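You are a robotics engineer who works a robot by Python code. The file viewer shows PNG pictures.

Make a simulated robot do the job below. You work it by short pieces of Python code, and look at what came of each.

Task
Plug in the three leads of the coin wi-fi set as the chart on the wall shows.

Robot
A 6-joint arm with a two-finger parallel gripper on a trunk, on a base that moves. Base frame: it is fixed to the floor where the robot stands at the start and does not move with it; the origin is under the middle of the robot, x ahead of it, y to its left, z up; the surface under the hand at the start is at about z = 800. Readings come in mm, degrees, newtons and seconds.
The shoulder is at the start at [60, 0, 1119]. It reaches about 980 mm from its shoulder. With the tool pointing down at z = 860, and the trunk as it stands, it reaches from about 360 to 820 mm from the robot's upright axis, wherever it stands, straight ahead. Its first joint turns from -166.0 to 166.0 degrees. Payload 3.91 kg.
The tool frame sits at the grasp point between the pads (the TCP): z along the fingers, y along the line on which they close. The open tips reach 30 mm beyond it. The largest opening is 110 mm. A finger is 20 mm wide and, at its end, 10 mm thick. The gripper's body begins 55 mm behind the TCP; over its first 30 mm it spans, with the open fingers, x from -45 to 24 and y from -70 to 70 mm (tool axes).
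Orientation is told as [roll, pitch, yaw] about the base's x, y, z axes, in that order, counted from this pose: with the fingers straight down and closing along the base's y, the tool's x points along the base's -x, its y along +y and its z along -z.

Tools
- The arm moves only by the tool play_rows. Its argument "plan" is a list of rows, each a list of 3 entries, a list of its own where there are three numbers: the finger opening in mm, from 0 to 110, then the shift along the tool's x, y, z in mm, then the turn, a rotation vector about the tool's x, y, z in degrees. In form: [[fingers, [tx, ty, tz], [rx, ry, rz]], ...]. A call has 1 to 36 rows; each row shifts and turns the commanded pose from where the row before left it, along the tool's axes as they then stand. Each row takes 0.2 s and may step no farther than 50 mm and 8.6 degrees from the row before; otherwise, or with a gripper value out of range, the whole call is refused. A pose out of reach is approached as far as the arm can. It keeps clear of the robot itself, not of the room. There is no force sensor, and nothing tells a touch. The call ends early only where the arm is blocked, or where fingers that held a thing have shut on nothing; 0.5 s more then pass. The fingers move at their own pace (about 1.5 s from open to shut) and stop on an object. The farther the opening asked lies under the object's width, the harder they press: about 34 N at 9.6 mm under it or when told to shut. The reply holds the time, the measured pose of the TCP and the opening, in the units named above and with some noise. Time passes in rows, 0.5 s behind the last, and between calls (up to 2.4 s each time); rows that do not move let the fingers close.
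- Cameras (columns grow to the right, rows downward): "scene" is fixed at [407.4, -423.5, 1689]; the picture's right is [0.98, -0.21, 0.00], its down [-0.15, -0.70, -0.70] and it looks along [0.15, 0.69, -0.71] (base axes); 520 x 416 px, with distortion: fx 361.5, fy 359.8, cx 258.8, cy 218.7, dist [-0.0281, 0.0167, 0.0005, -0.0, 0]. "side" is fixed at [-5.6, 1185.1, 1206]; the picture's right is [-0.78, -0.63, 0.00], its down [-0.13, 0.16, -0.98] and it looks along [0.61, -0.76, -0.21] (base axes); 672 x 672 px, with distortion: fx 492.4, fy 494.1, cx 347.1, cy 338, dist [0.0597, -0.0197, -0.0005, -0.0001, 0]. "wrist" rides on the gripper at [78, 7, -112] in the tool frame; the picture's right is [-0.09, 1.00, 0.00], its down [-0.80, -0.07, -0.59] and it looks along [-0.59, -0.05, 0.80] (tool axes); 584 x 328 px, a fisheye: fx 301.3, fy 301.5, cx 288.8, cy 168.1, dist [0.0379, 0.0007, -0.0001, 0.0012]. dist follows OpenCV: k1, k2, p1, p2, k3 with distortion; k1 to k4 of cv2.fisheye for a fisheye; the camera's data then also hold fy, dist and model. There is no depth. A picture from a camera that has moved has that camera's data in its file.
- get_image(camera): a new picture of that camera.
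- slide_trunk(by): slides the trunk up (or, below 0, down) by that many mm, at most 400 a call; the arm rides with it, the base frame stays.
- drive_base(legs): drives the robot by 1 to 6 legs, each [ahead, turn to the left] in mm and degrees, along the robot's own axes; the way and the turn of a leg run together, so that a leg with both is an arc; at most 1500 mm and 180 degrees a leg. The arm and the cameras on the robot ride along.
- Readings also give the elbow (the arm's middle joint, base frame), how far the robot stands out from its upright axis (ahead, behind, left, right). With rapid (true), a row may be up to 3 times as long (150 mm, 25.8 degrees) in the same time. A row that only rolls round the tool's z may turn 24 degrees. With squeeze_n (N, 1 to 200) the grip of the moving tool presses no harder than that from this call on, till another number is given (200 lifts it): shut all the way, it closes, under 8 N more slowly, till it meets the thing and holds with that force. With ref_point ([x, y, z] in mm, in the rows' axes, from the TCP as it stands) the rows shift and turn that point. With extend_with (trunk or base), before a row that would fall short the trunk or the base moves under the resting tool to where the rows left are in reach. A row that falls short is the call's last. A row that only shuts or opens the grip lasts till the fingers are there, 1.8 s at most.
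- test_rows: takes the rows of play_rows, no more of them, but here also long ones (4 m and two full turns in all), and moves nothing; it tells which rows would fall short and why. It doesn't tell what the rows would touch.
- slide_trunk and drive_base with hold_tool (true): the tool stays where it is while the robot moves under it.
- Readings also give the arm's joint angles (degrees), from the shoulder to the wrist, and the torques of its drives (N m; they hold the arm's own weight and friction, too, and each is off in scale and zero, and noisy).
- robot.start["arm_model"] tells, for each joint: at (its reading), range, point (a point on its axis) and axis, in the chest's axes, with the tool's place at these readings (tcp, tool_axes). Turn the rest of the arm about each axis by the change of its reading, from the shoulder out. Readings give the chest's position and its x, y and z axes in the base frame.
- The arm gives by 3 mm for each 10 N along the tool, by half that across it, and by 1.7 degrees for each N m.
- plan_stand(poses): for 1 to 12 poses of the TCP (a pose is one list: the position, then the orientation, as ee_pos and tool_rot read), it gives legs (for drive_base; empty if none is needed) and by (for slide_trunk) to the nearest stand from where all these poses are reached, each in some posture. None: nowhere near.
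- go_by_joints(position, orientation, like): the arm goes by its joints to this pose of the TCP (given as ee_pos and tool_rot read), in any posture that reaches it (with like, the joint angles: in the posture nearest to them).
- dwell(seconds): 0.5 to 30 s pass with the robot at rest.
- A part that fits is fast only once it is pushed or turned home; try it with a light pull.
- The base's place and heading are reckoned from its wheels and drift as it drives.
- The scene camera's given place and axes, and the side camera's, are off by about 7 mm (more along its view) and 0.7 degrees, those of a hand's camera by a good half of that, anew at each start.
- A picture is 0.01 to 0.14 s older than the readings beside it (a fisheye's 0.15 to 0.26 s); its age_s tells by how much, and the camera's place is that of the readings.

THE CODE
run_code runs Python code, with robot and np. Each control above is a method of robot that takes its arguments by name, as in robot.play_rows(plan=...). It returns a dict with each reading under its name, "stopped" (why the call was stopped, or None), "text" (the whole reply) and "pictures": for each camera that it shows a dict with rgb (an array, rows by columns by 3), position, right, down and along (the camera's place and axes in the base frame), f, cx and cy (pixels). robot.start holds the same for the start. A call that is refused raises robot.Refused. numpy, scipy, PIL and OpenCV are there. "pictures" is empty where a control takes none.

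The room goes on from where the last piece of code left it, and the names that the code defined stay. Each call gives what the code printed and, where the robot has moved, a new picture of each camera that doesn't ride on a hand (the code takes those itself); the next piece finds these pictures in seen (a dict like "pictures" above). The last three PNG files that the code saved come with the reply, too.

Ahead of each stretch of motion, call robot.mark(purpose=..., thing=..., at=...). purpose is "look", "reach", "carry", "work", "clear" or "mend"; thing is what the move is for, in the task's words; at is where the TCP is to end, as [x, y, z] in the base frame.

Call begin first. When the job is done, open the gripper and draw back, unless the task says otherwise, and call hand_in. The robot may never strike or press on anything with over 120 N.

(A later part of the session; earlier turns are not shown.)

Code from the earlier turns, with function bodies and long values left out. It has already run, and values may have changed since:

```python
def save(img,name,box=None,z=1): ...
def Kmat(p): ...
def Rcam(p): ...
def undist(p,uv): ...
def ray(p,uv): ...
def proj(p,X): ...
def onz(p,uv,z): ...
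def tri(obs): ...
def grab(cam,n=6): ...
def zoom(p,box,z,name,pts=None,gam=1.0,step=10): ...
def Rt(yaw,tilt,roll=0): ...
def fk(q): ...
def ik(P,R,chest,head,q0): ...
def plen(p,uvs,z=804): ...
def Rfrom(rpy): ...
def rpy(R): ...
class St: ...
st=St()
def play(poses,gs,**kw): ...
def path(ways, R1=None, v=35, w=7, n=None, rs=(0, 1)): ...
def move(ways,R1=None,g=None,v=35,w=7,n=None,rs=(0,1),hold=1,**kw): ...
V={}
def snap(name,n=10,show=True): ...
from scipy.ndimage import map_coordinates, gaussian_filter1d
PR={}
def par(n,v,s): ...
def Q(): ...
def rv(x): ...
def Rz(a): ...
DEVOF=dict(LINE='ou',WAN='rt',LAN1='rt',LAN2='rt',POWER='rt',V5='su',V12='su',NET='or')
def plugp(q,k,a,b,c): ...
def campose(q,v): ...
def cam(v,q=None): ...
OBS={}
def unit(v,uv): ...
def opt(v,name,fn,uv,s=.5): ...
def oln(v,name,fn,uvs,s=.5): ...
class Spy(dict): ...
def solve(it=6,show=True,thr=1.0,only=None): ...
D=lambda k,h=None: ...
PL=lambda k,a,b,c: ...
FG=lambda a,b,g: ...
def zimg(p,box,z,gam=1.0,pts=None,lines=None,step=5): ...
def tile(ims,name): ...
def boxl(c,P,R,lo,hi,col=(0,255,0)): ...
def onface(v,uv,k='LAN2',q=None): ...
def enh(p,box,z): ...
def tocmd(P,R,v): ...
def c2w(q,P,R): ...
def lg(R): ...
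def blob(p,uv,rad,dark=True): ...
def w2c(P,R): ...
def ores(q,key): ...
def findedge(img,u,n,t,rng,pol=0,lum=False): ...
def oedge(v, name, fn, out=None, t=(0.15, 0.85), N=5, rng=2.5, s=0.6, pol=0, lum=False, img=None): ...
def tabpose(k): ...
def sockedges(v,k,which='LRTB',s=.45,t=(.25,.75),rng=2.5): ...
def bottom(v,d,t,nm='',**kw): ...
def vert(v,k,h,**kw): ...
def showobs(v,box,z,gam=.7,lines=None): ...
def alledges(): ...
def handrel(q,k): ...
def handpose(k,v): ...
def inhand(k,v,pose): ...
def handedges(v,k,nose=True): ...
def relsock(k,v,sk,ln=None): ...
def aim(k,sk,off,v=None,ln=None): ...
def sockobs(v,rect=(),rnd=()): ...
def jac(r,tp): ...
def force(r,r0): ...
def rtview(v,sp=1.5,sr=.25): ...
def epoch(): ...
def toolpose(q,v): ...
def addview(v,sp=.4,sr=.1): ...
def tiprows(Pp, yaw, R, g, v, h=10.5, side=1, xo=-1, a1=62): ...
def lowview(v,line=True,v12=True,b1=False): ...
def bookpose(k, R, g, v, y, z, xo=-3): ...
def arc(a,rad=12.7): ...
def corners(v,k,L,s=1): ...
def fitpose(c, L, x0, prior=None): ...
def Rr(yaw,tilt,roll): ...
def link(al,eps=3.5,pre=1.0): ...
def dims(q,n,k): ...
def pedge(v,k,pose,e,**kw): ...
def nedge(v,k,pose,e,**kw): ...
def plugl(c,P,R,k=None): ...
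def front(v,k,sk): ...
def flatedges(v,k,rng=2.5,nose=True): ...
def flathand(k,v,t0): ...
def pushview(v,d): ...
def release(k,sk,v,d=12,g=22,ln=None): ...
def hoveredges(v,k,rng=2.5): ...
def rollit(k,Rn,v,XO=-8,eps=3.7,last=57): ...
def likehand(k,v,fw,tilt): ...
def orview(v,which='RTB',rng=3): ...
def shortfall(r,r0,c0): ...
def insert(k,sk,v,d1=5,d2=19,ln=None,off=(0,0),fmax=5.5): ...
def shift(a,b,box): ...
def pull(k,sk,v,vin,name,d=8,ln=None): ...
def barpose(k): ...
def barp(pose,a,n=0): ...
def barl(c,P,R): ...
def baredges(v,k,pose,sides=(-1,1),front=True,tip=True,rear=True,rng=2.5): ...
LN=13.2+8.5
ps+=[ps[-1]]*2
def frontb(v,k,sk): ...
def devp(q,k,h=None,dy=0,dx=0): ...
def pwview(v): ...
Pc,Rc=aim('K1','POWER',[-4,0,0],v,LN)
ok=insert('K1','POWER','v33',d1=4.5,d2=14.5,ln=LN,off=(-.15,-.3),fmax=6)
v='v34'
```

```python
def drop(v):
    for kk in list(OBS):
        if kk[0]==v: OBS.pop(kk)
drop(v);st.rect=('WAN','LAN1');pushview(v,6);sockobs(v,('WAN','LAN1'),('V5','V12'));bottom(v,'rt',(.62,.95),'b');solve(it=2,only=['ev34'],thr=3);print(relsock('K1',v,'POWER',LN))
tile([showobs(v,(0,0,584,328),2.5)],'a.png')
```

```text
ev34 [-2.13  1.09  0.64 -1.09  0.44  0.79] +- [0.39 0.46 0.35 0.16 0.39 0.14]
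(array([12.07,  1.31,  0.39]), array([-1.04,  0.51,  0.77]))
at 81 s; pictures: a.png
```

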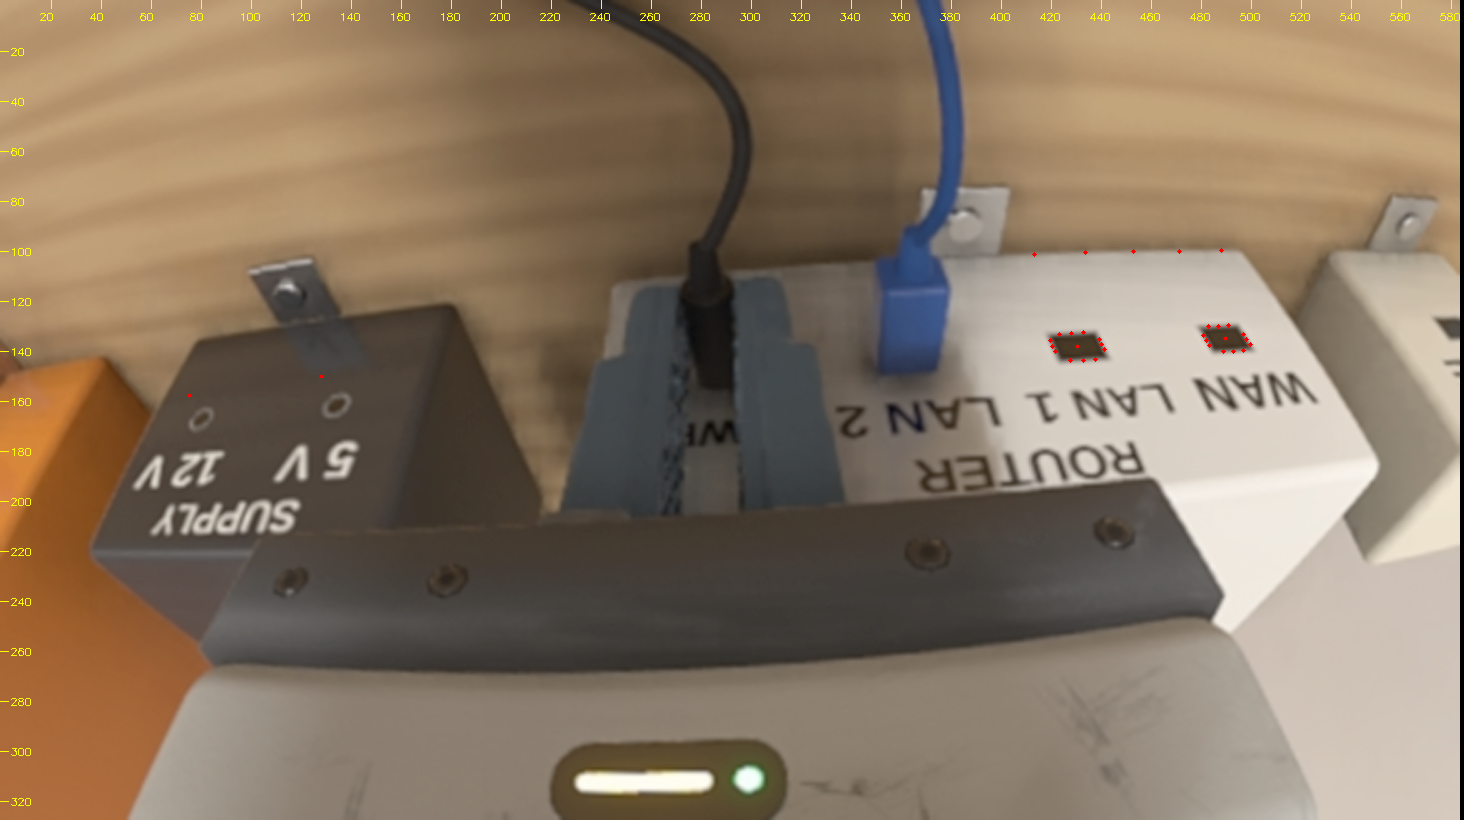

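```python
opt(v,'V5',D('V5'),blob(V[v],(134.4,161),4.3),.3);opt(v,'V12',D('V12'),blob(V[v],(80.2,166.8),3.6),.3);solve(it=5,only=['ev34','zsu','dsu'],thr=3);print(relsock('K1',v,'POWER',LN))
```

```text
dsu [-0.99] +- [0.24]
zsu [0.19] +- [0.11]
ev34 [-6.27 -1.05  0.44 -0.01  0.33 -0.37] +- [0.37 0.45 0.34 0.15 0.36 0.14]
(array([ 7.94, -0.46,  0.2 ]), array([ 0.03,  0.27, -0.33]))
at 81 s; pictures: none, as the robot has not moved
```

```python
r=move([st.P+Rz(7)@[2,0,0]],n=1,hold=0);print(force(r,V['v33']['r']))
p=snap('v35',show=False);print('label shift',shift(V['v34'],p,(274,160,293,185)),shift(V['v34'],p,(335,150,460,195)))
pull('K1','POWER','v33','v35','v36',d=4.8,ln=LN);print(shift(V['v35'],V['v36'],(274,160,293,185)))
p=V['v36'];cs=cam('scene');cs['rgb']=p['scene']['rgb'];cd=cam('side');cd['rgb']=p['side']['rgb']
tile([zimg(cs,(255,265,300,310),14),zimg(cd,(405,380,450,410),16)],'c.png')
```

```text
t 81.2 stop None pos [752.6, 571.2, 867.8] rot [-0.1, -12.7, 6.9] open 10.6 | err [-6.39 -0.89 -0.48] [-0.29  1.34 -0.14] 
  q [-1.1, 59.8, 0.0, 72.4, -0.4, 35.2, 1.2] tq [-0.92, -26.91, 0.29, -10.2, -0.11, -4.3, 0.05] chest [-10.5, 469.8, 1119.8]
[16.26  1.17 -1.93]
label shift (array([-0.08, -0.3 ], dtype=float32), 0.982) (array([ 0.15, -0.27], dtype=float32), 0.989)
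t 82.2 stop None pos [750.3, 570.4, 868.3] rot [-0.1, -14.5, 6.8] open 10.6 | err [ 2.91 -0.44 -0.33] [-0.05 -0.45 -0.25] 
  q [-1.1, 58.5, 0.0, 75.4, -0.6, 31.5, 1.4] tq [-1.8, -24.06, 0.68, -2.42, 0.02, 1.31, 0.05] chest [-7.4, 469.5, 1118.5]
F [-8.7   2.08  4.62]
label shift px (array([0.27, 0.51], dtype=float32), 0.923) plug shift (array([-0.08, -0.24], dtype=float32), 0.97)
(array([0.11, 0.74], dtype=float32), 0.993)
at 82 s; pictures: scene, side, b.png, c.png
```

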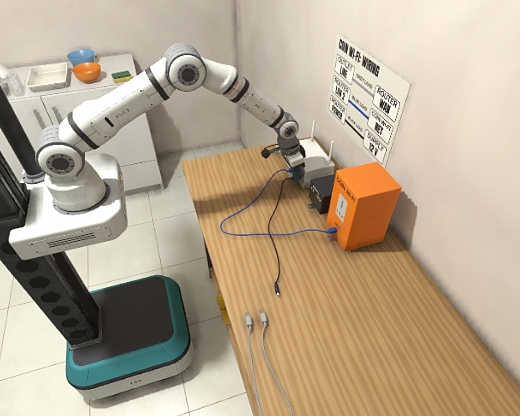

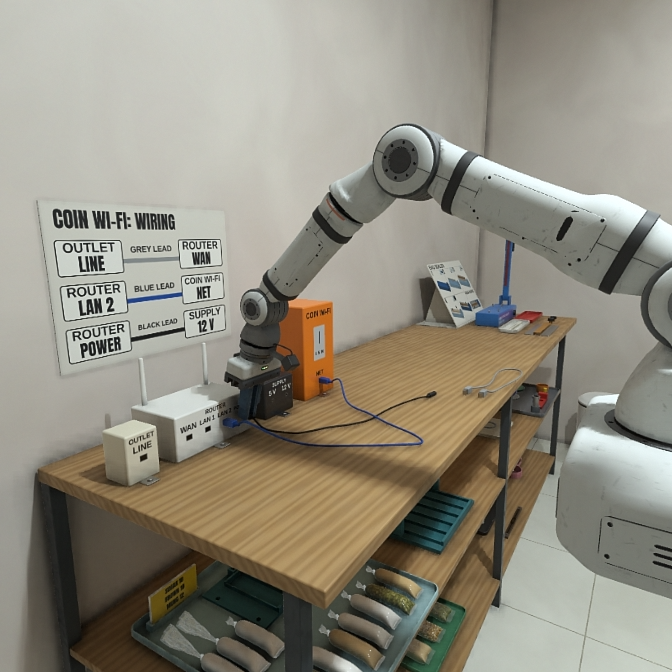

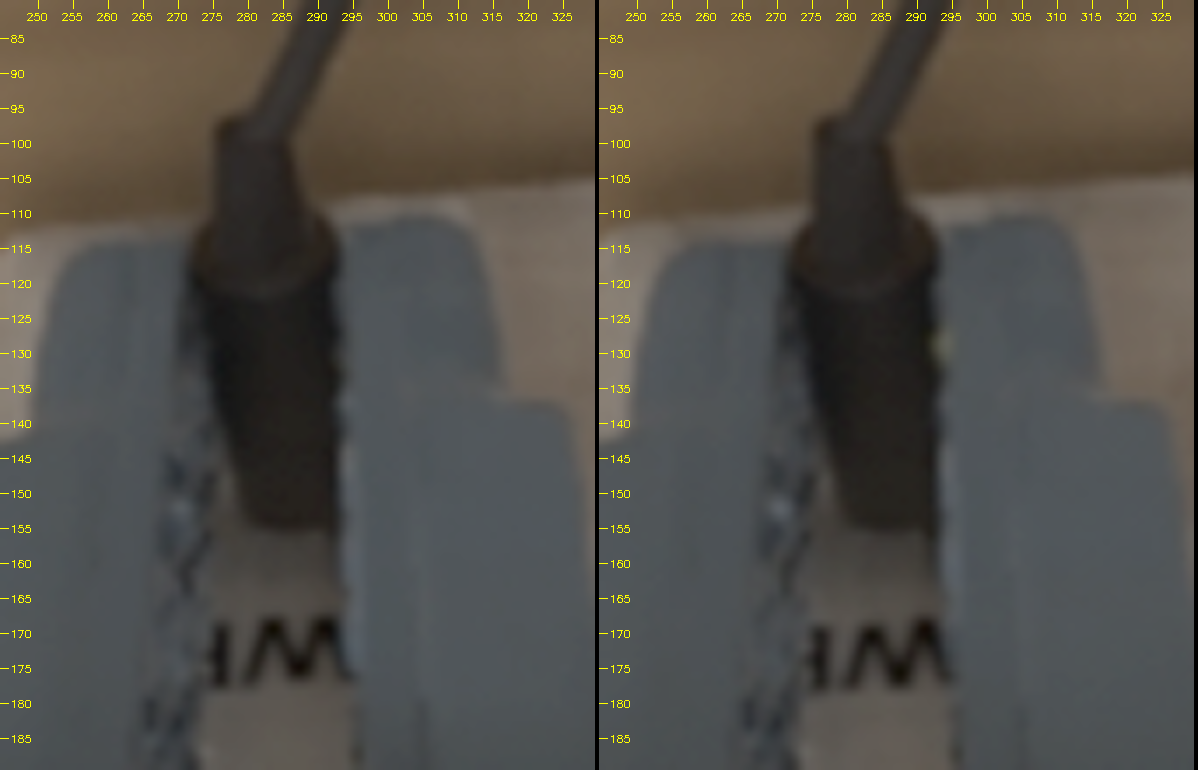

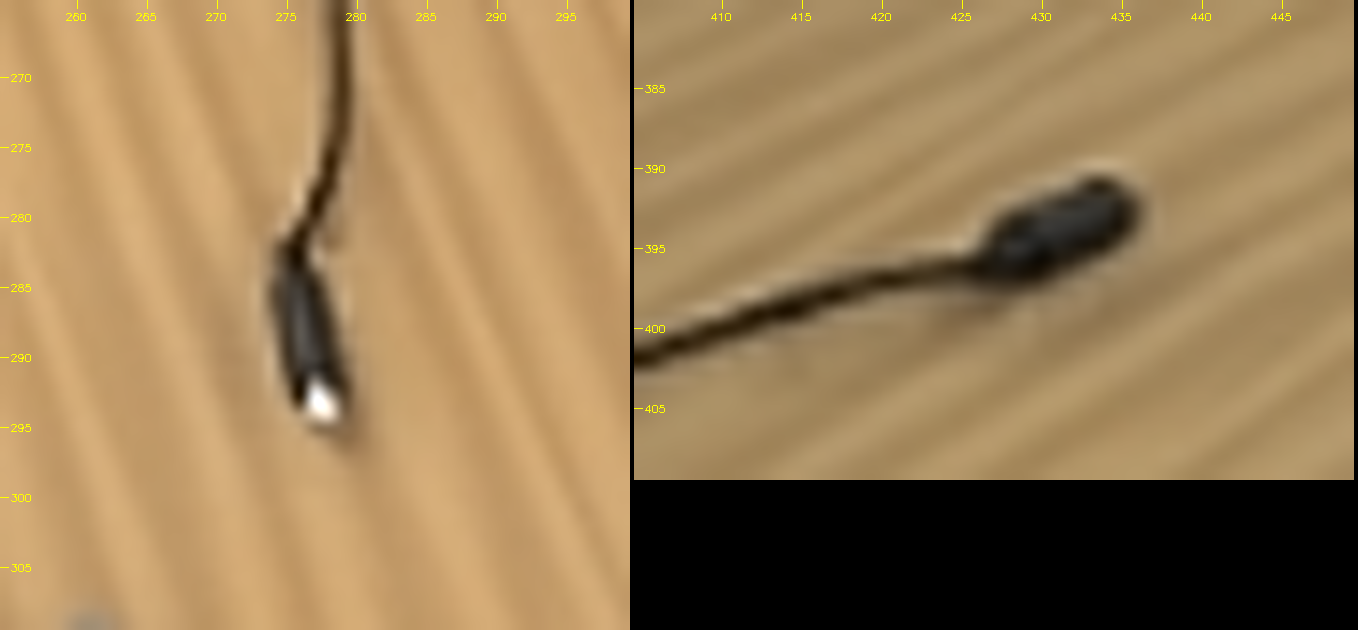

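```python
X=onz(cam('scene'),(276.4,288.2),806)-onz(cam('scene'),(276.4,301.2),806)+np.r_[Q()['k2'][:2],0];print(X)
par('k2b',[X[0],X[1],-94],[4,4,6])
release('K1','POWER','v33',d=8,g=19,ln=LN)
q=Q();k='k2b';Rg=Rt(q[k][2],14);Pg=barpose(k)(q)[0]+Rz(q[k][2])@[-1.5,0,-1.5]-30*Rg[:,2]
Pa,Ra=tocmd(Pg-35*Rg[:,2],Rg,'v29')
robot.mark(purpose="reach",thing="black lead's second plug",at=Pg.tolist())
ps=path([st.P+Rz(7)@[-35,0,110],Pa+[40,140,100],Pa],Ra,v=36,w=7,rs=(.12,.92));ps+=[ps[-1]]*2
r=play(ps,[19]*5+[24]*(len(ps)-5))
epoch();v='v37';p=snap(v);addview(v)
q=Q();c=cam(v);tile([zimg(c,(235,55,335,150),6,.6),zimg(c,(235,55,335,150),6,.6,lines=barl(c,*barpose(k)(q)))],'b.png')
tile([zimg(p['side'],(205,365,355,445),8,.8)],'c.png')
```

```text
[575.04 134.81   0.  ]
t 83.3 stop None pos [750.2, 570.6, 868.6] rot [0.1, -14.0, 7.2] open 18.5 | err [-0.37 -0.62 -0.03] [0.08 0.07 0.2 ] 
  q [-1.0, 58.8, 0.0, 74.6, 0.0, 32.6, 0.4] tq [-0.24, -23.51, 0.76, -4.22, 0.08, -0.31, 0.03] chest [-8.4, 469.5, 1120.5]
t 88.6 stop None pos [577.1, 151.6, 867.0] rot [0.2, -13.8, -93.9] open 23.7 | err [ 0.68  0.42 -0.32] [ 0.17 -0.16  0.21] 
  q [34.3, 52.3, 0.0, 89.7, -22.9, 34.2, 84.9] tq [-0.07, -21.73, 0.43, -3.73, -0.02, 0.01, 0.01] chest [-8.4, 469.5, 1120.5]
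at 89 s; pictures: scene, side, a.png, b.png, c.png
```

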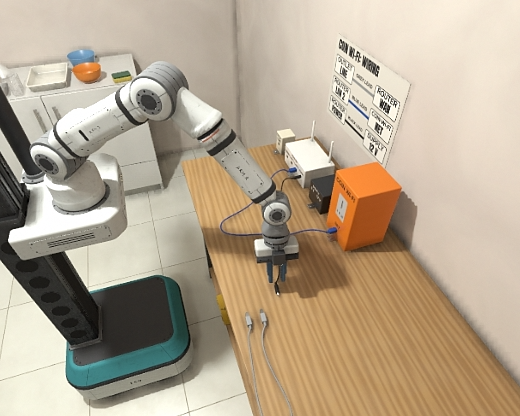

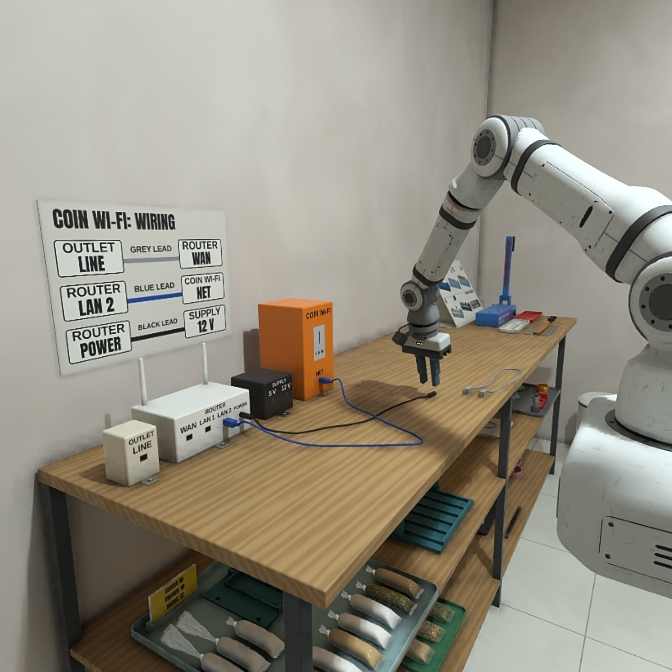

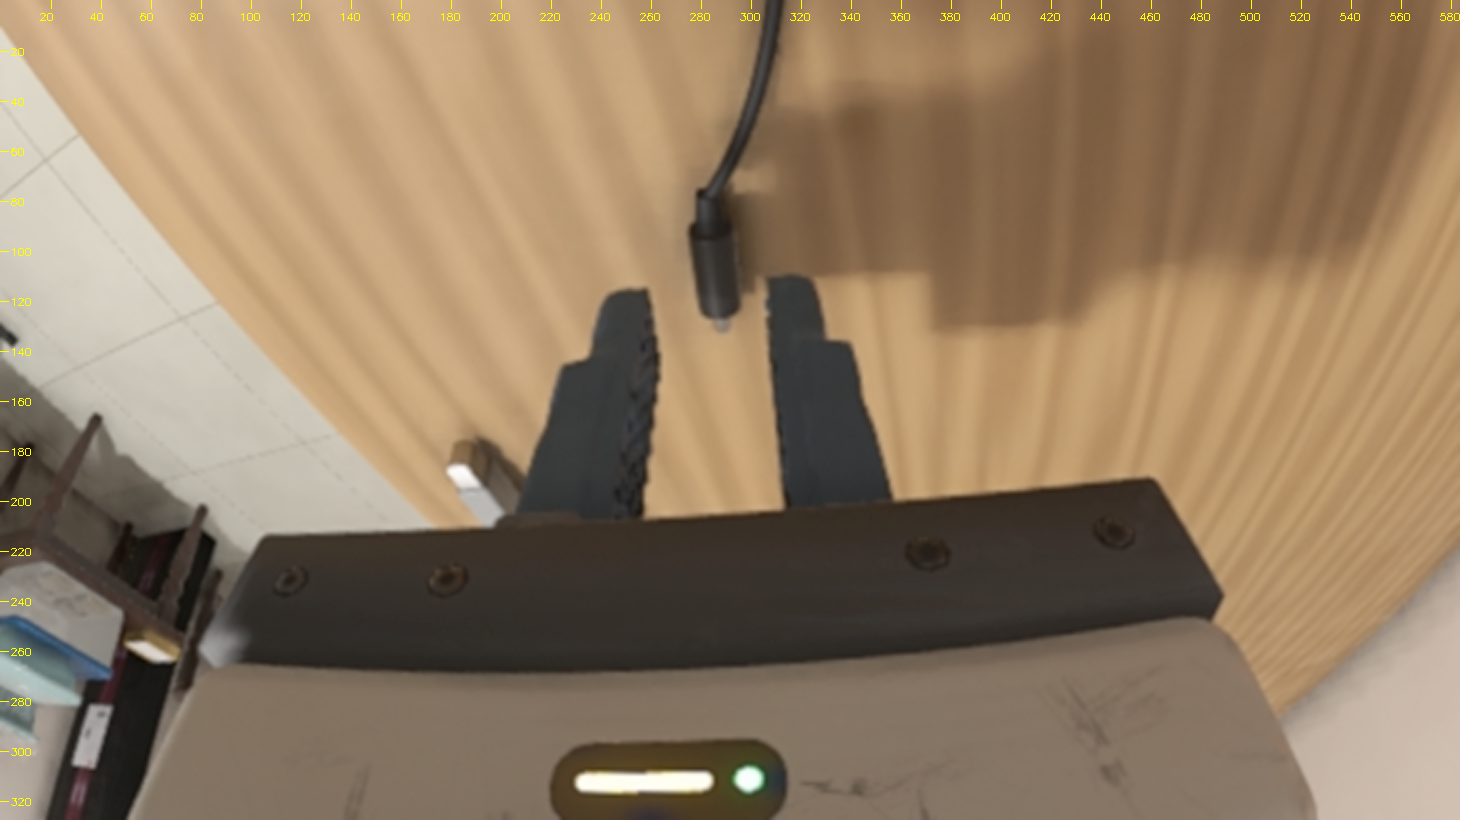

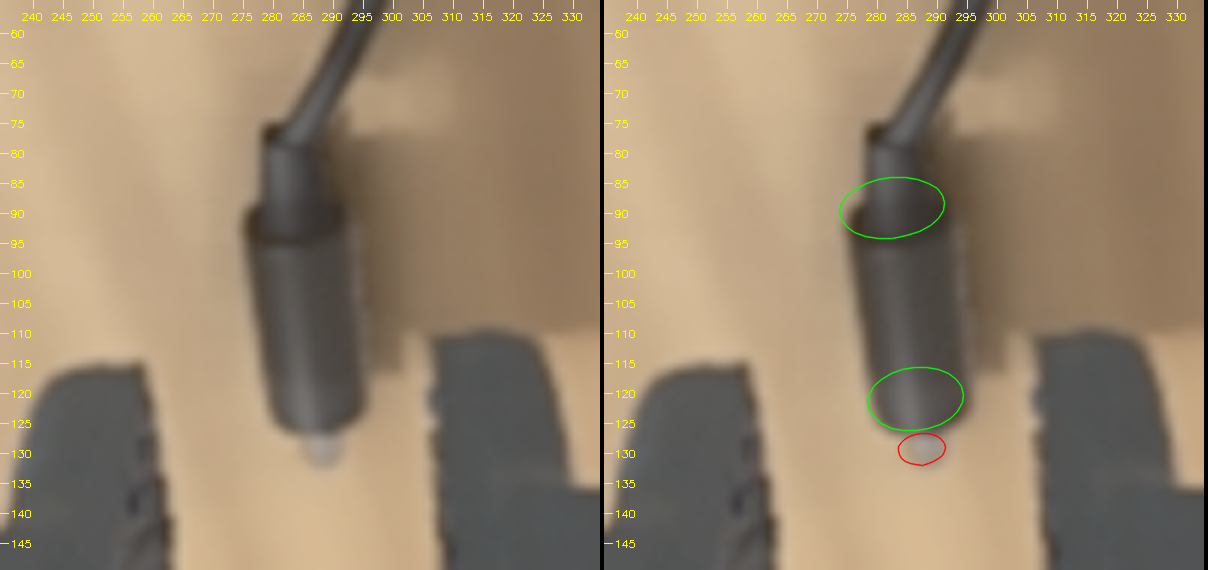

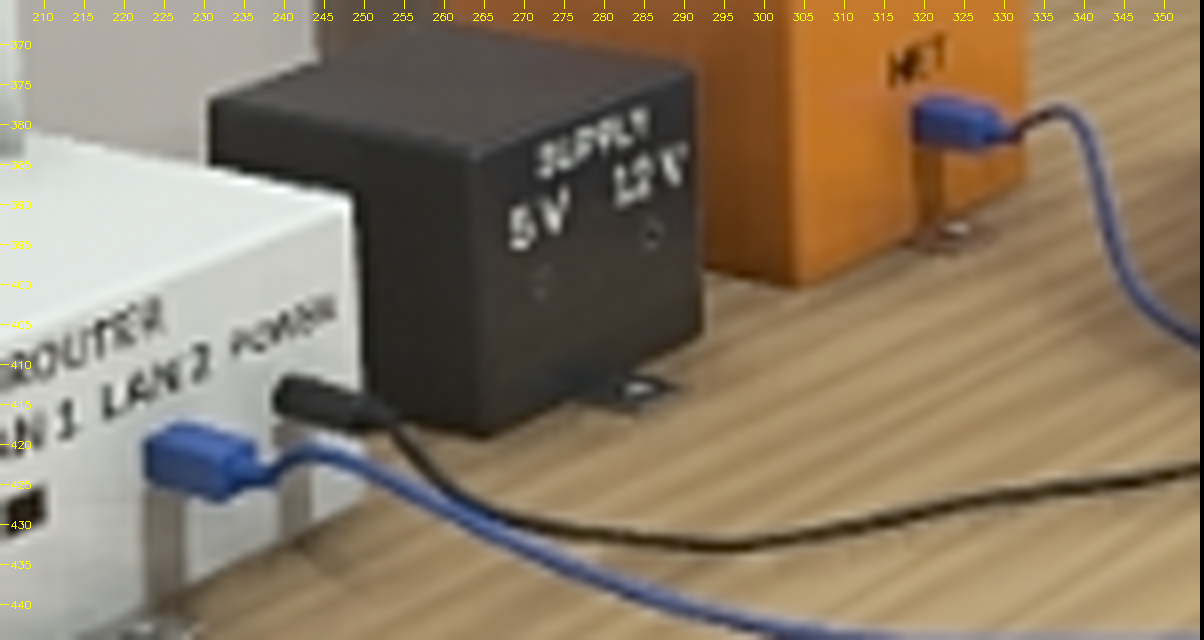

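```python
baredges(v,k,barpose(k));opt(v,(k,'rear'),lambda q:barp(barpose('k2b'),-1)(q)+[0,0,q['bar'][1]],(283.3,95),.7)
solve(it=2,only=[k],thr=3)
q=Q();Rg=Rt(q[k][2],14);Pg=barpose(k)(q)[0]+Rz(q[k][2])@[-1.5,0,-1.5]-30*Rg[:,2]
Pa,Ra=tocmd(Pg,Rg,v);r0=st.last
ps=path([Pa-15*Rg[:,2],Pa],Ra,v=12);n_=len(ps);ps+=[ps[-1]]*3
r=play(ps,[20]*(n_+1)+[0,0]);print(force(r,r0))
v='v38';p=snap(v,show=False);addview(v)
inhand('K2',v,barpose(k));baredges(v,'K2',handpose('K2',v),sides=());solve(it=2,only=['hK2','hK1'],thr=3)
c=cam(v);q=Q()
tile([zimg(V['v31'],(245,90,330,180),6,.6),zimg(c,(245,90,330,180),6,.6),showobs(v,(245,90,330,180),6,.6,lines=barl(c,*handpose('K2',v)(q)))],'b.png')
```

```text
k2b [575.29 134.09 -93.97] +- [1.5  1.63 1.02]
t 90.6 stop None pos [577.4, 142.9, 831.9] rot [0.1, -13.8, -93.9] open 10.4 | err [ 1.56  0.65 -1.83] [ 0.17 -0.1   0.21] 
  q [35.0, 56.4, 0.0, 87.8, -24.1, 32.2, 85.8] tq [-0.28, -22.67, 0.42, -3.38, -0.1, -0.03, 0.02] chest [-8.4, 469.5, 1120.5]
[-0.31  0.74  1.42]
hK1 [-1.81 -0.   29.16 13.95  0.  ] +- [0.56 0.3  0.87 0.32 0.3 ]
hK2 [-2.23 -0.   28.8  14.02  0.  ] +- [0.67 0.3  0.99 0.32 0.3 ]
at 91 s; pictures: scene, side, b.png
```

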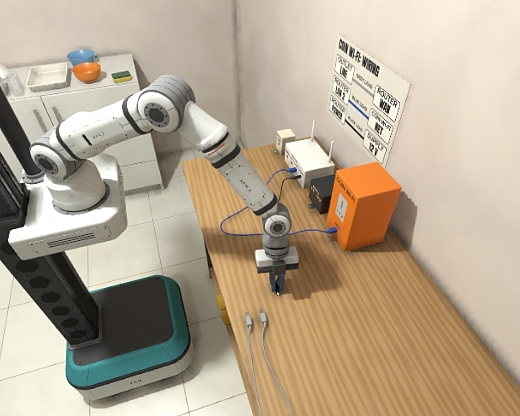

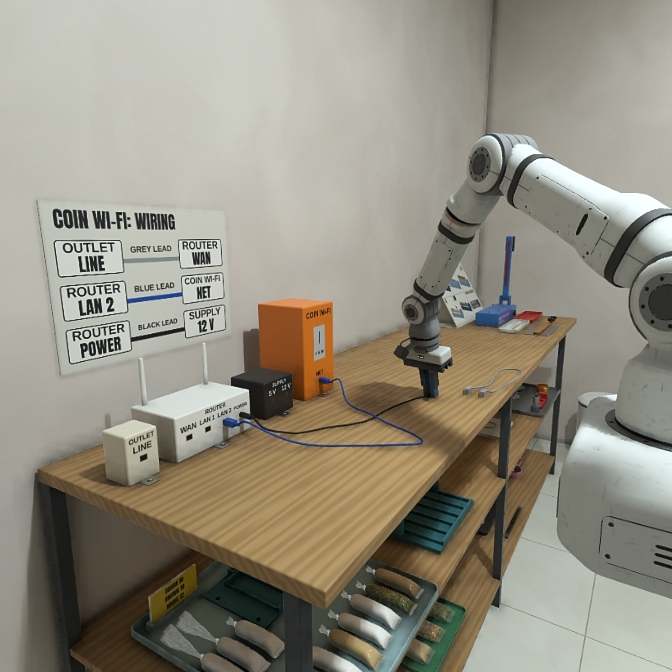

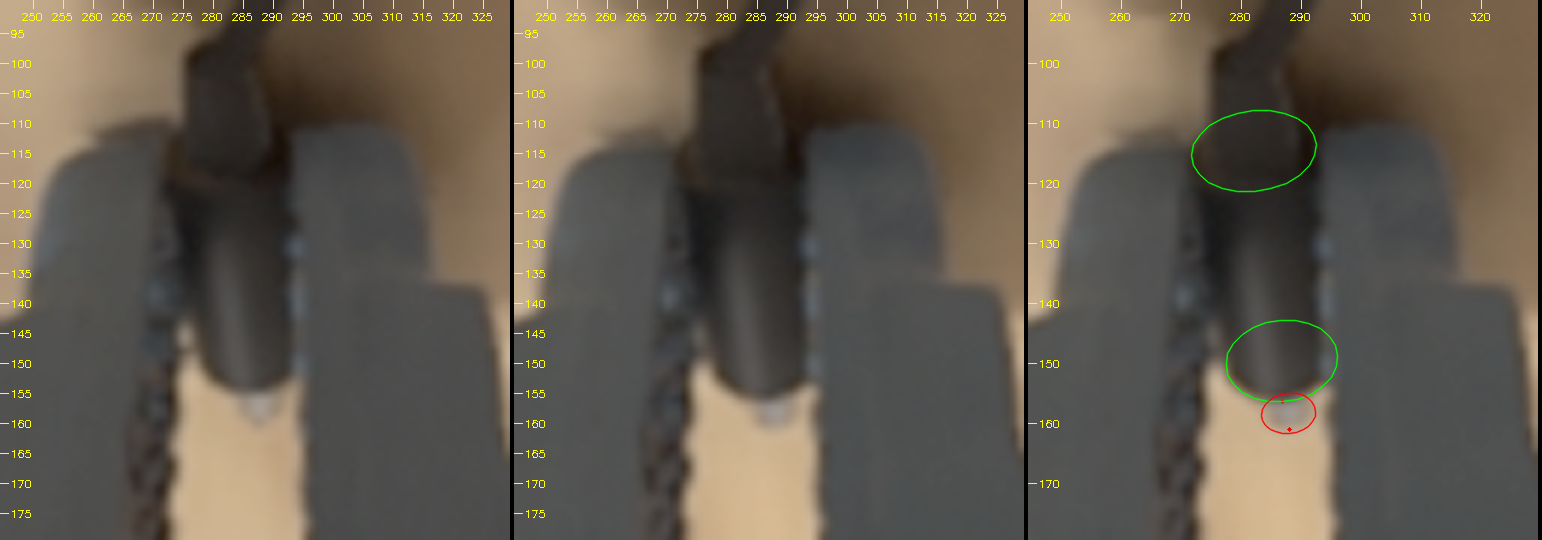

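```python
Pc,Rc=aim('K2','V12',[-20,0,2],'v33',LN)
robot.mark(purpose="carry",thing="black lead's plug to SUPPLY 12 V",at=aim('K2','V12',[8,0,0],'v33',LN)[0].tolist())
ps=path([st.P+[0,15,100],np.array([660,290,925.]),Pc+Rz(7)@[-40,-5,20],Pc],Rc,v=28,w=6.5,rs=(.05,.85));ps+=[ps[-1]]*2;print(len(ps))
r=play(ps,[0]*len(ps))
epoch();v='v39';p=snap(v);addview(v)
frontb(v,'K2','V12');print(proj(cam(v),devp(Q(),'V12')),proj(cam(v),devp(Q(),'V5')))
```

```text
28
t 96.4 stop None pos [739.8, 421.2, 868.1] rot [0.3, -14.3, 7.0] open 10.4 | err [ 0.53  0.56 -1.89] [ 0.28 -0.13  0.06] 
  q [12.3, 56.8, 0.0, 78.8, 6.6, 30.6, -18.0] tq [-0.64, -23.85, 0.6, -4.28, 0.02, -0.33, 0.04] chest [-8.4, 469.6, 1120.5]
[[289.83 176.11]] [[362.   170.97]]
at 96 s; pictures: scene, side, a.png, b.png
```

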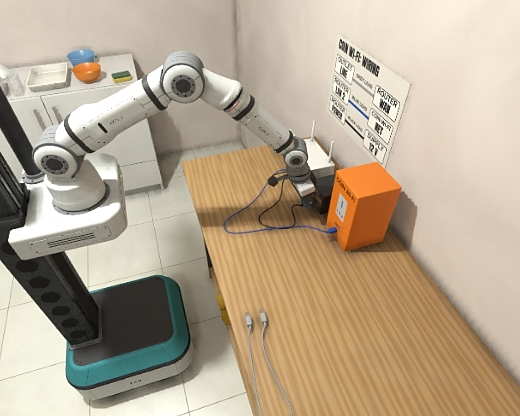

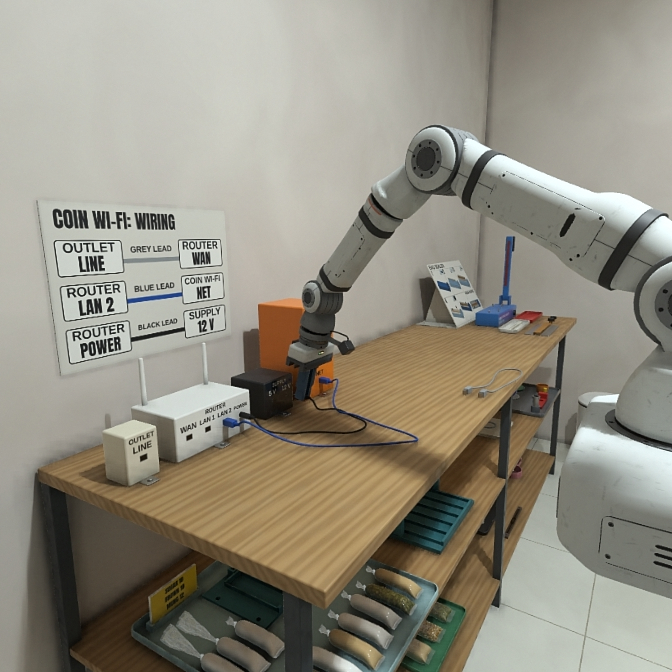

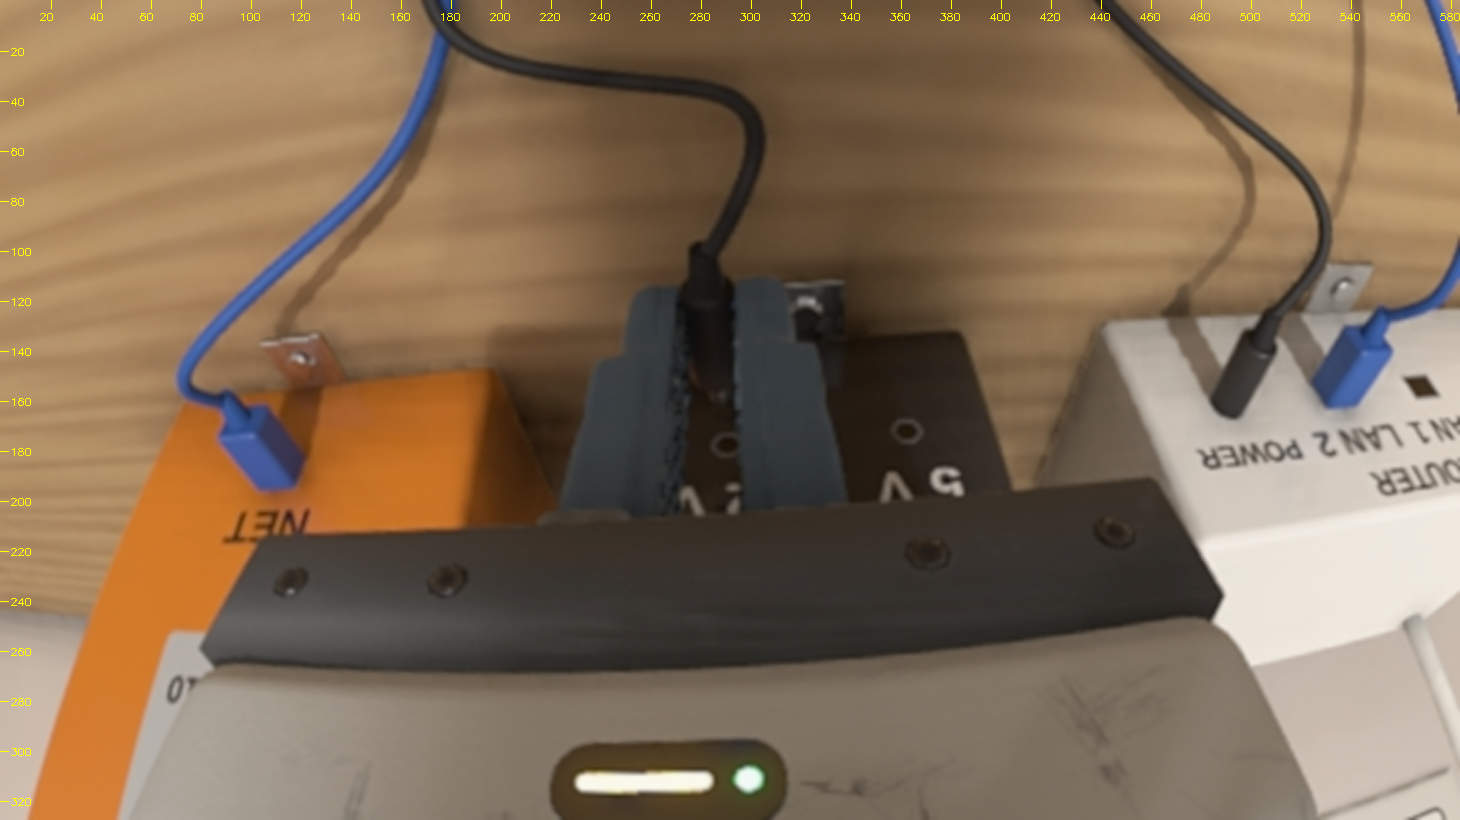

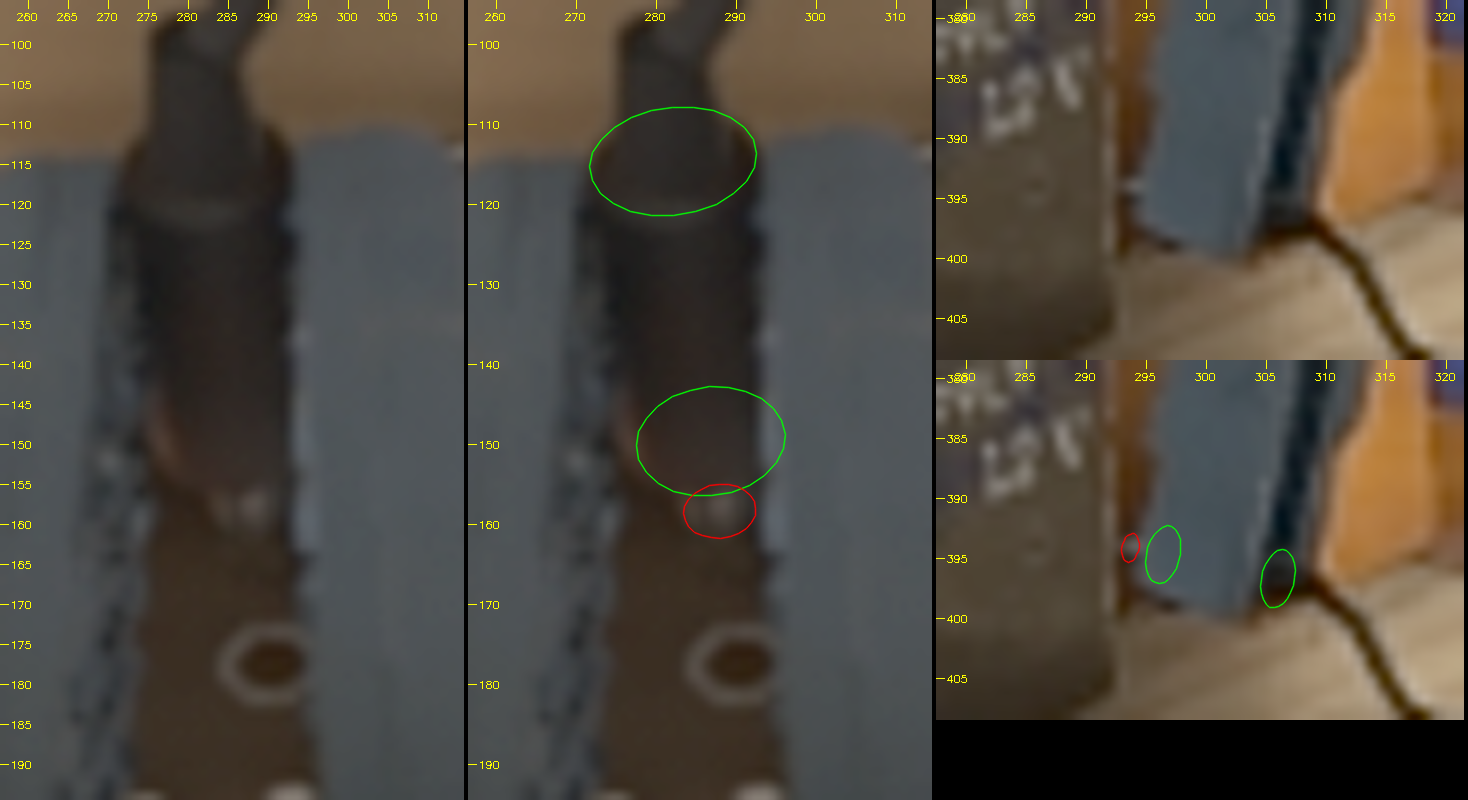

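```python
def ring(v,k,rng=3,mask=None):
    # bright rim of a round socket: best shift of the projected ring
    c=cam(v);q=Q();a=np.linspace(0,2*np.pi,48,endpoint=False);g=c['rgb'].astype(float).mean(2);X=devp(q,k);R=Rz(q['dev'][2])
    U=[proj(c,X+np.c_[0*a,r_*np.cos(a),r_*np.sin(a)]@R.T) for r_ in(3.85,2.2,5.6)]
    m=np.ones(48,bool) if mask is None else mask(np.degrees(a));best=(-1e9,)
    for dx in np.arange(-rng,rng+.01,.1):
        for dy in np.arange(-rng,rng+.01,.1):
            s_=[map_coordinates(g,[u[m,1]+dy,u[m,0]+dx],order=1).mean() for u in U];sc=s_[0]-(s_[1]+s_[2])/2
            if sc>best[0]: best=(sc,dx,dy)
    return proj(c,X)[0]+best[1:],best[0]
def suview(v,mask):
    for i in range(2):
        u,sc=ring(v,'V5');opt(v,'V5',D('V5'),u,.2);print(u,sc)
        if mask: u,sc=ring(v,'V12',2,mask);opt(v,'V12',D('V12'),u,.3);print(u,sc)
        bottom(v,'su',(.75,.94),'b',N=3);bottom(v,'or',(.66,.95),'b',N=4);bottom(v,'rt',(.02,.1),N=2);vert(v,'suL',(8,45));vert(v,'orR',(25,110))
        solve(it=2,show=i,only=['zsu','dsu','dor'],thr=3)
suview(v,lambda a:(a>60)&(a<300));print(relsock('K2',v,'V12',LN),ores(Q(),(v,'V12')))
Pc,Rc=aim('K2','V12',[-4,0,0],v,LN)
r=move([Pc+Rz(7)@[-8,0,0],Pc],Rc,v=7,hold=1)
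v='v40';p=snap(v,show=False);addview(v);suview(v,lambda a:(a>60)&(a<190));print(relsock('K2',v,'V12',LN),proj(cam(v),devp(Q(),'V12')))
frontb(v,'K2','V12')
```

```text
[362.3  171.97] 17.990661975393984
[290.83 177.41] 15.17105045514445
[362.23 171.93] 17.97672416322703
[290.77 177.48] 15.130712418827533
dsu [-0.91] +- [0.23]
dor [0.56] +- [0.41]
zsu [0.17] +- [0.11]
(array([-21.24,   0.23,   2.74]), array([ 0.1 , -0.13,  0.13])) [-0.37 -0.3 ]
t 97.6 stop None pos [756.9, 422.6, 866.4] rot [-0.2, -14.0, 7.0] open 10.4 | err [ 0.44 -0.01 -0.93] [-0.13 -0.01  0.07] 
  q [11.9, 59.2, 0.0, 74.0, 5.0, 33.2, -16.2] tq [-0.38, -24.32, 0.35, -4.46, 0.25, -0.34, -0.02] chest [-8.4, 469.5, 1120.5]
[365.96 158.14] 17.201662707657498
[288.5  163.18] 13.40735493105879
[365.92 158.16] 17.231601317176857
[288.55 163.13] 13.408941583427143
dsu [-0.79] +- [0.22]
dor [0.48] +- [0.39]
zsu [0.16] +- [0.11]
(array([-4.13,  0.17,  0.23]), array([-0.12, -0.01,  0.17])) [[288.37 163.28]]
at 98 s; pictures: scene, side, b.png
```

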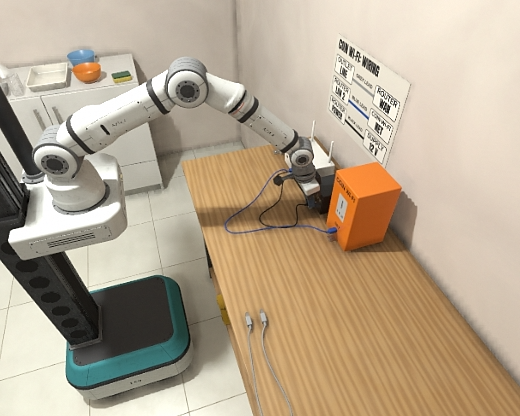

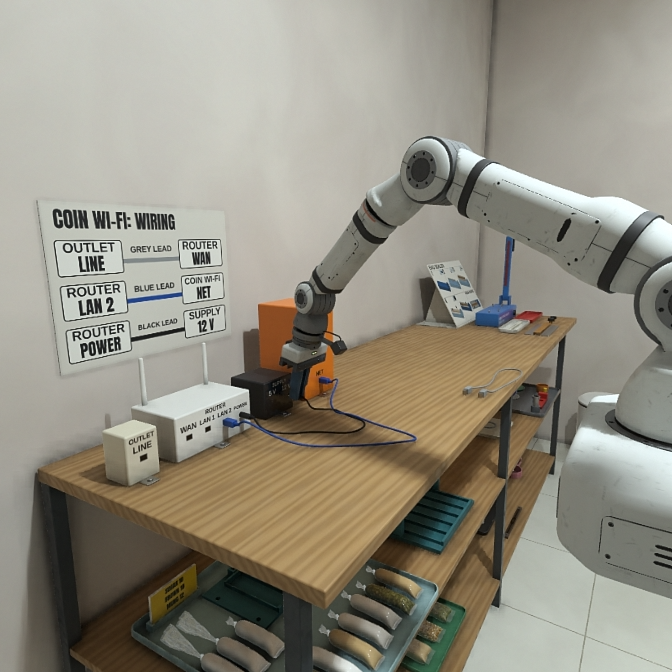

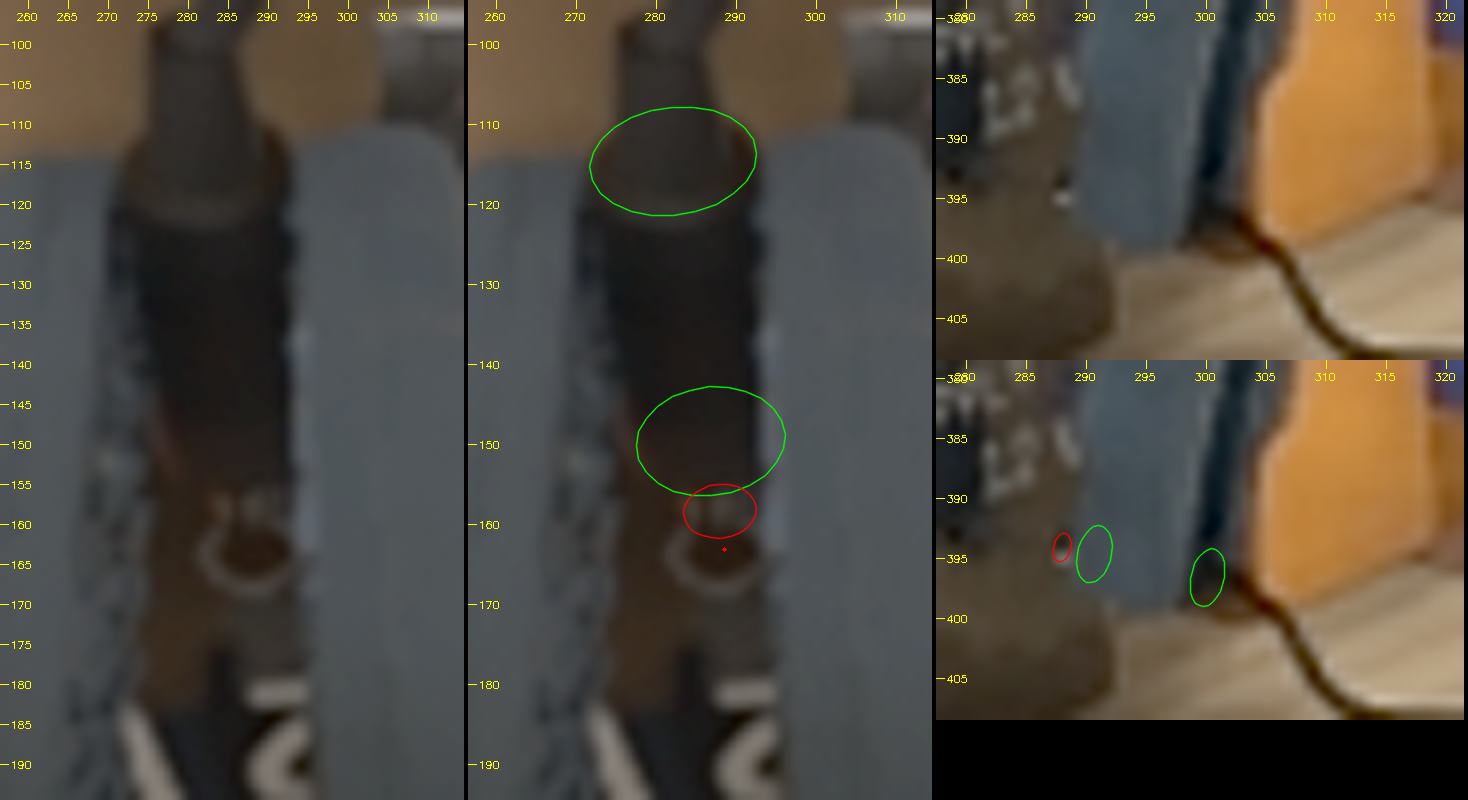

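```python
ok=insert('K2','V12','v40',d1=4.5,d2=15.5,ln=LN,off=(0,0),fmax=6.5)
v='v41';p=snap(v);addview(v,6,.6);PR['e'+v][0][:3]=Rz(7)@[-7 if ok else -3,0,0]
suview(v,None);print(relsock('K2',v,'V12',LN));frontb(v,'K2','V12')
```

```text
t 98.5 stop None pos [763.9, 423.0, 865.7] rot [-0.2, -13.8, 7.1] open 10.4 | err [-1.15 -0.51 -1.4 ] [-0.27  0.17  0.34] 
  q [11.7, 60.3, 0.0, 71.6, 4.8, 34.6, -15.7] tq [-1.4, -24.46, 0.41, -5.42, 0.14, -0.97, 0.06] chest [-8.8, 469.5, 1120.5]
F [ 3.31  0.42 -1.08] short 1.6366172226270796
t 99.6 stop None pos [771.3, 423.0, 866.8] rot [0.0, -13.2, 7.0] open 10.4 | err [-4.67 -1.83 -0.3 ] [-0.15  0.79  0.29] 
  q [11.6, 61.7, 0.0, 68.6, 4.3, 36.9, -15.2] tq [-3.1, -25.95, 0.26, -8.65, 0.59, -2.72, 0.03] chest [-9.9, 468.6, 1120.1]
F [11.82  1.16 -2.11]
[368.74 142.53] 17.489415987833414
[368.75 142.56] 17.485393445891532
dsu [-0.7] +- [0.21]
dor [0.51] +- [0.39]
zsu [0.13] +- [0.11]
(array([10.01,  0.2 , -0.52]), array([-0.07,  0.46,  0.16]))
at 100 s; pictures: scene, side, a.png, b.png
```

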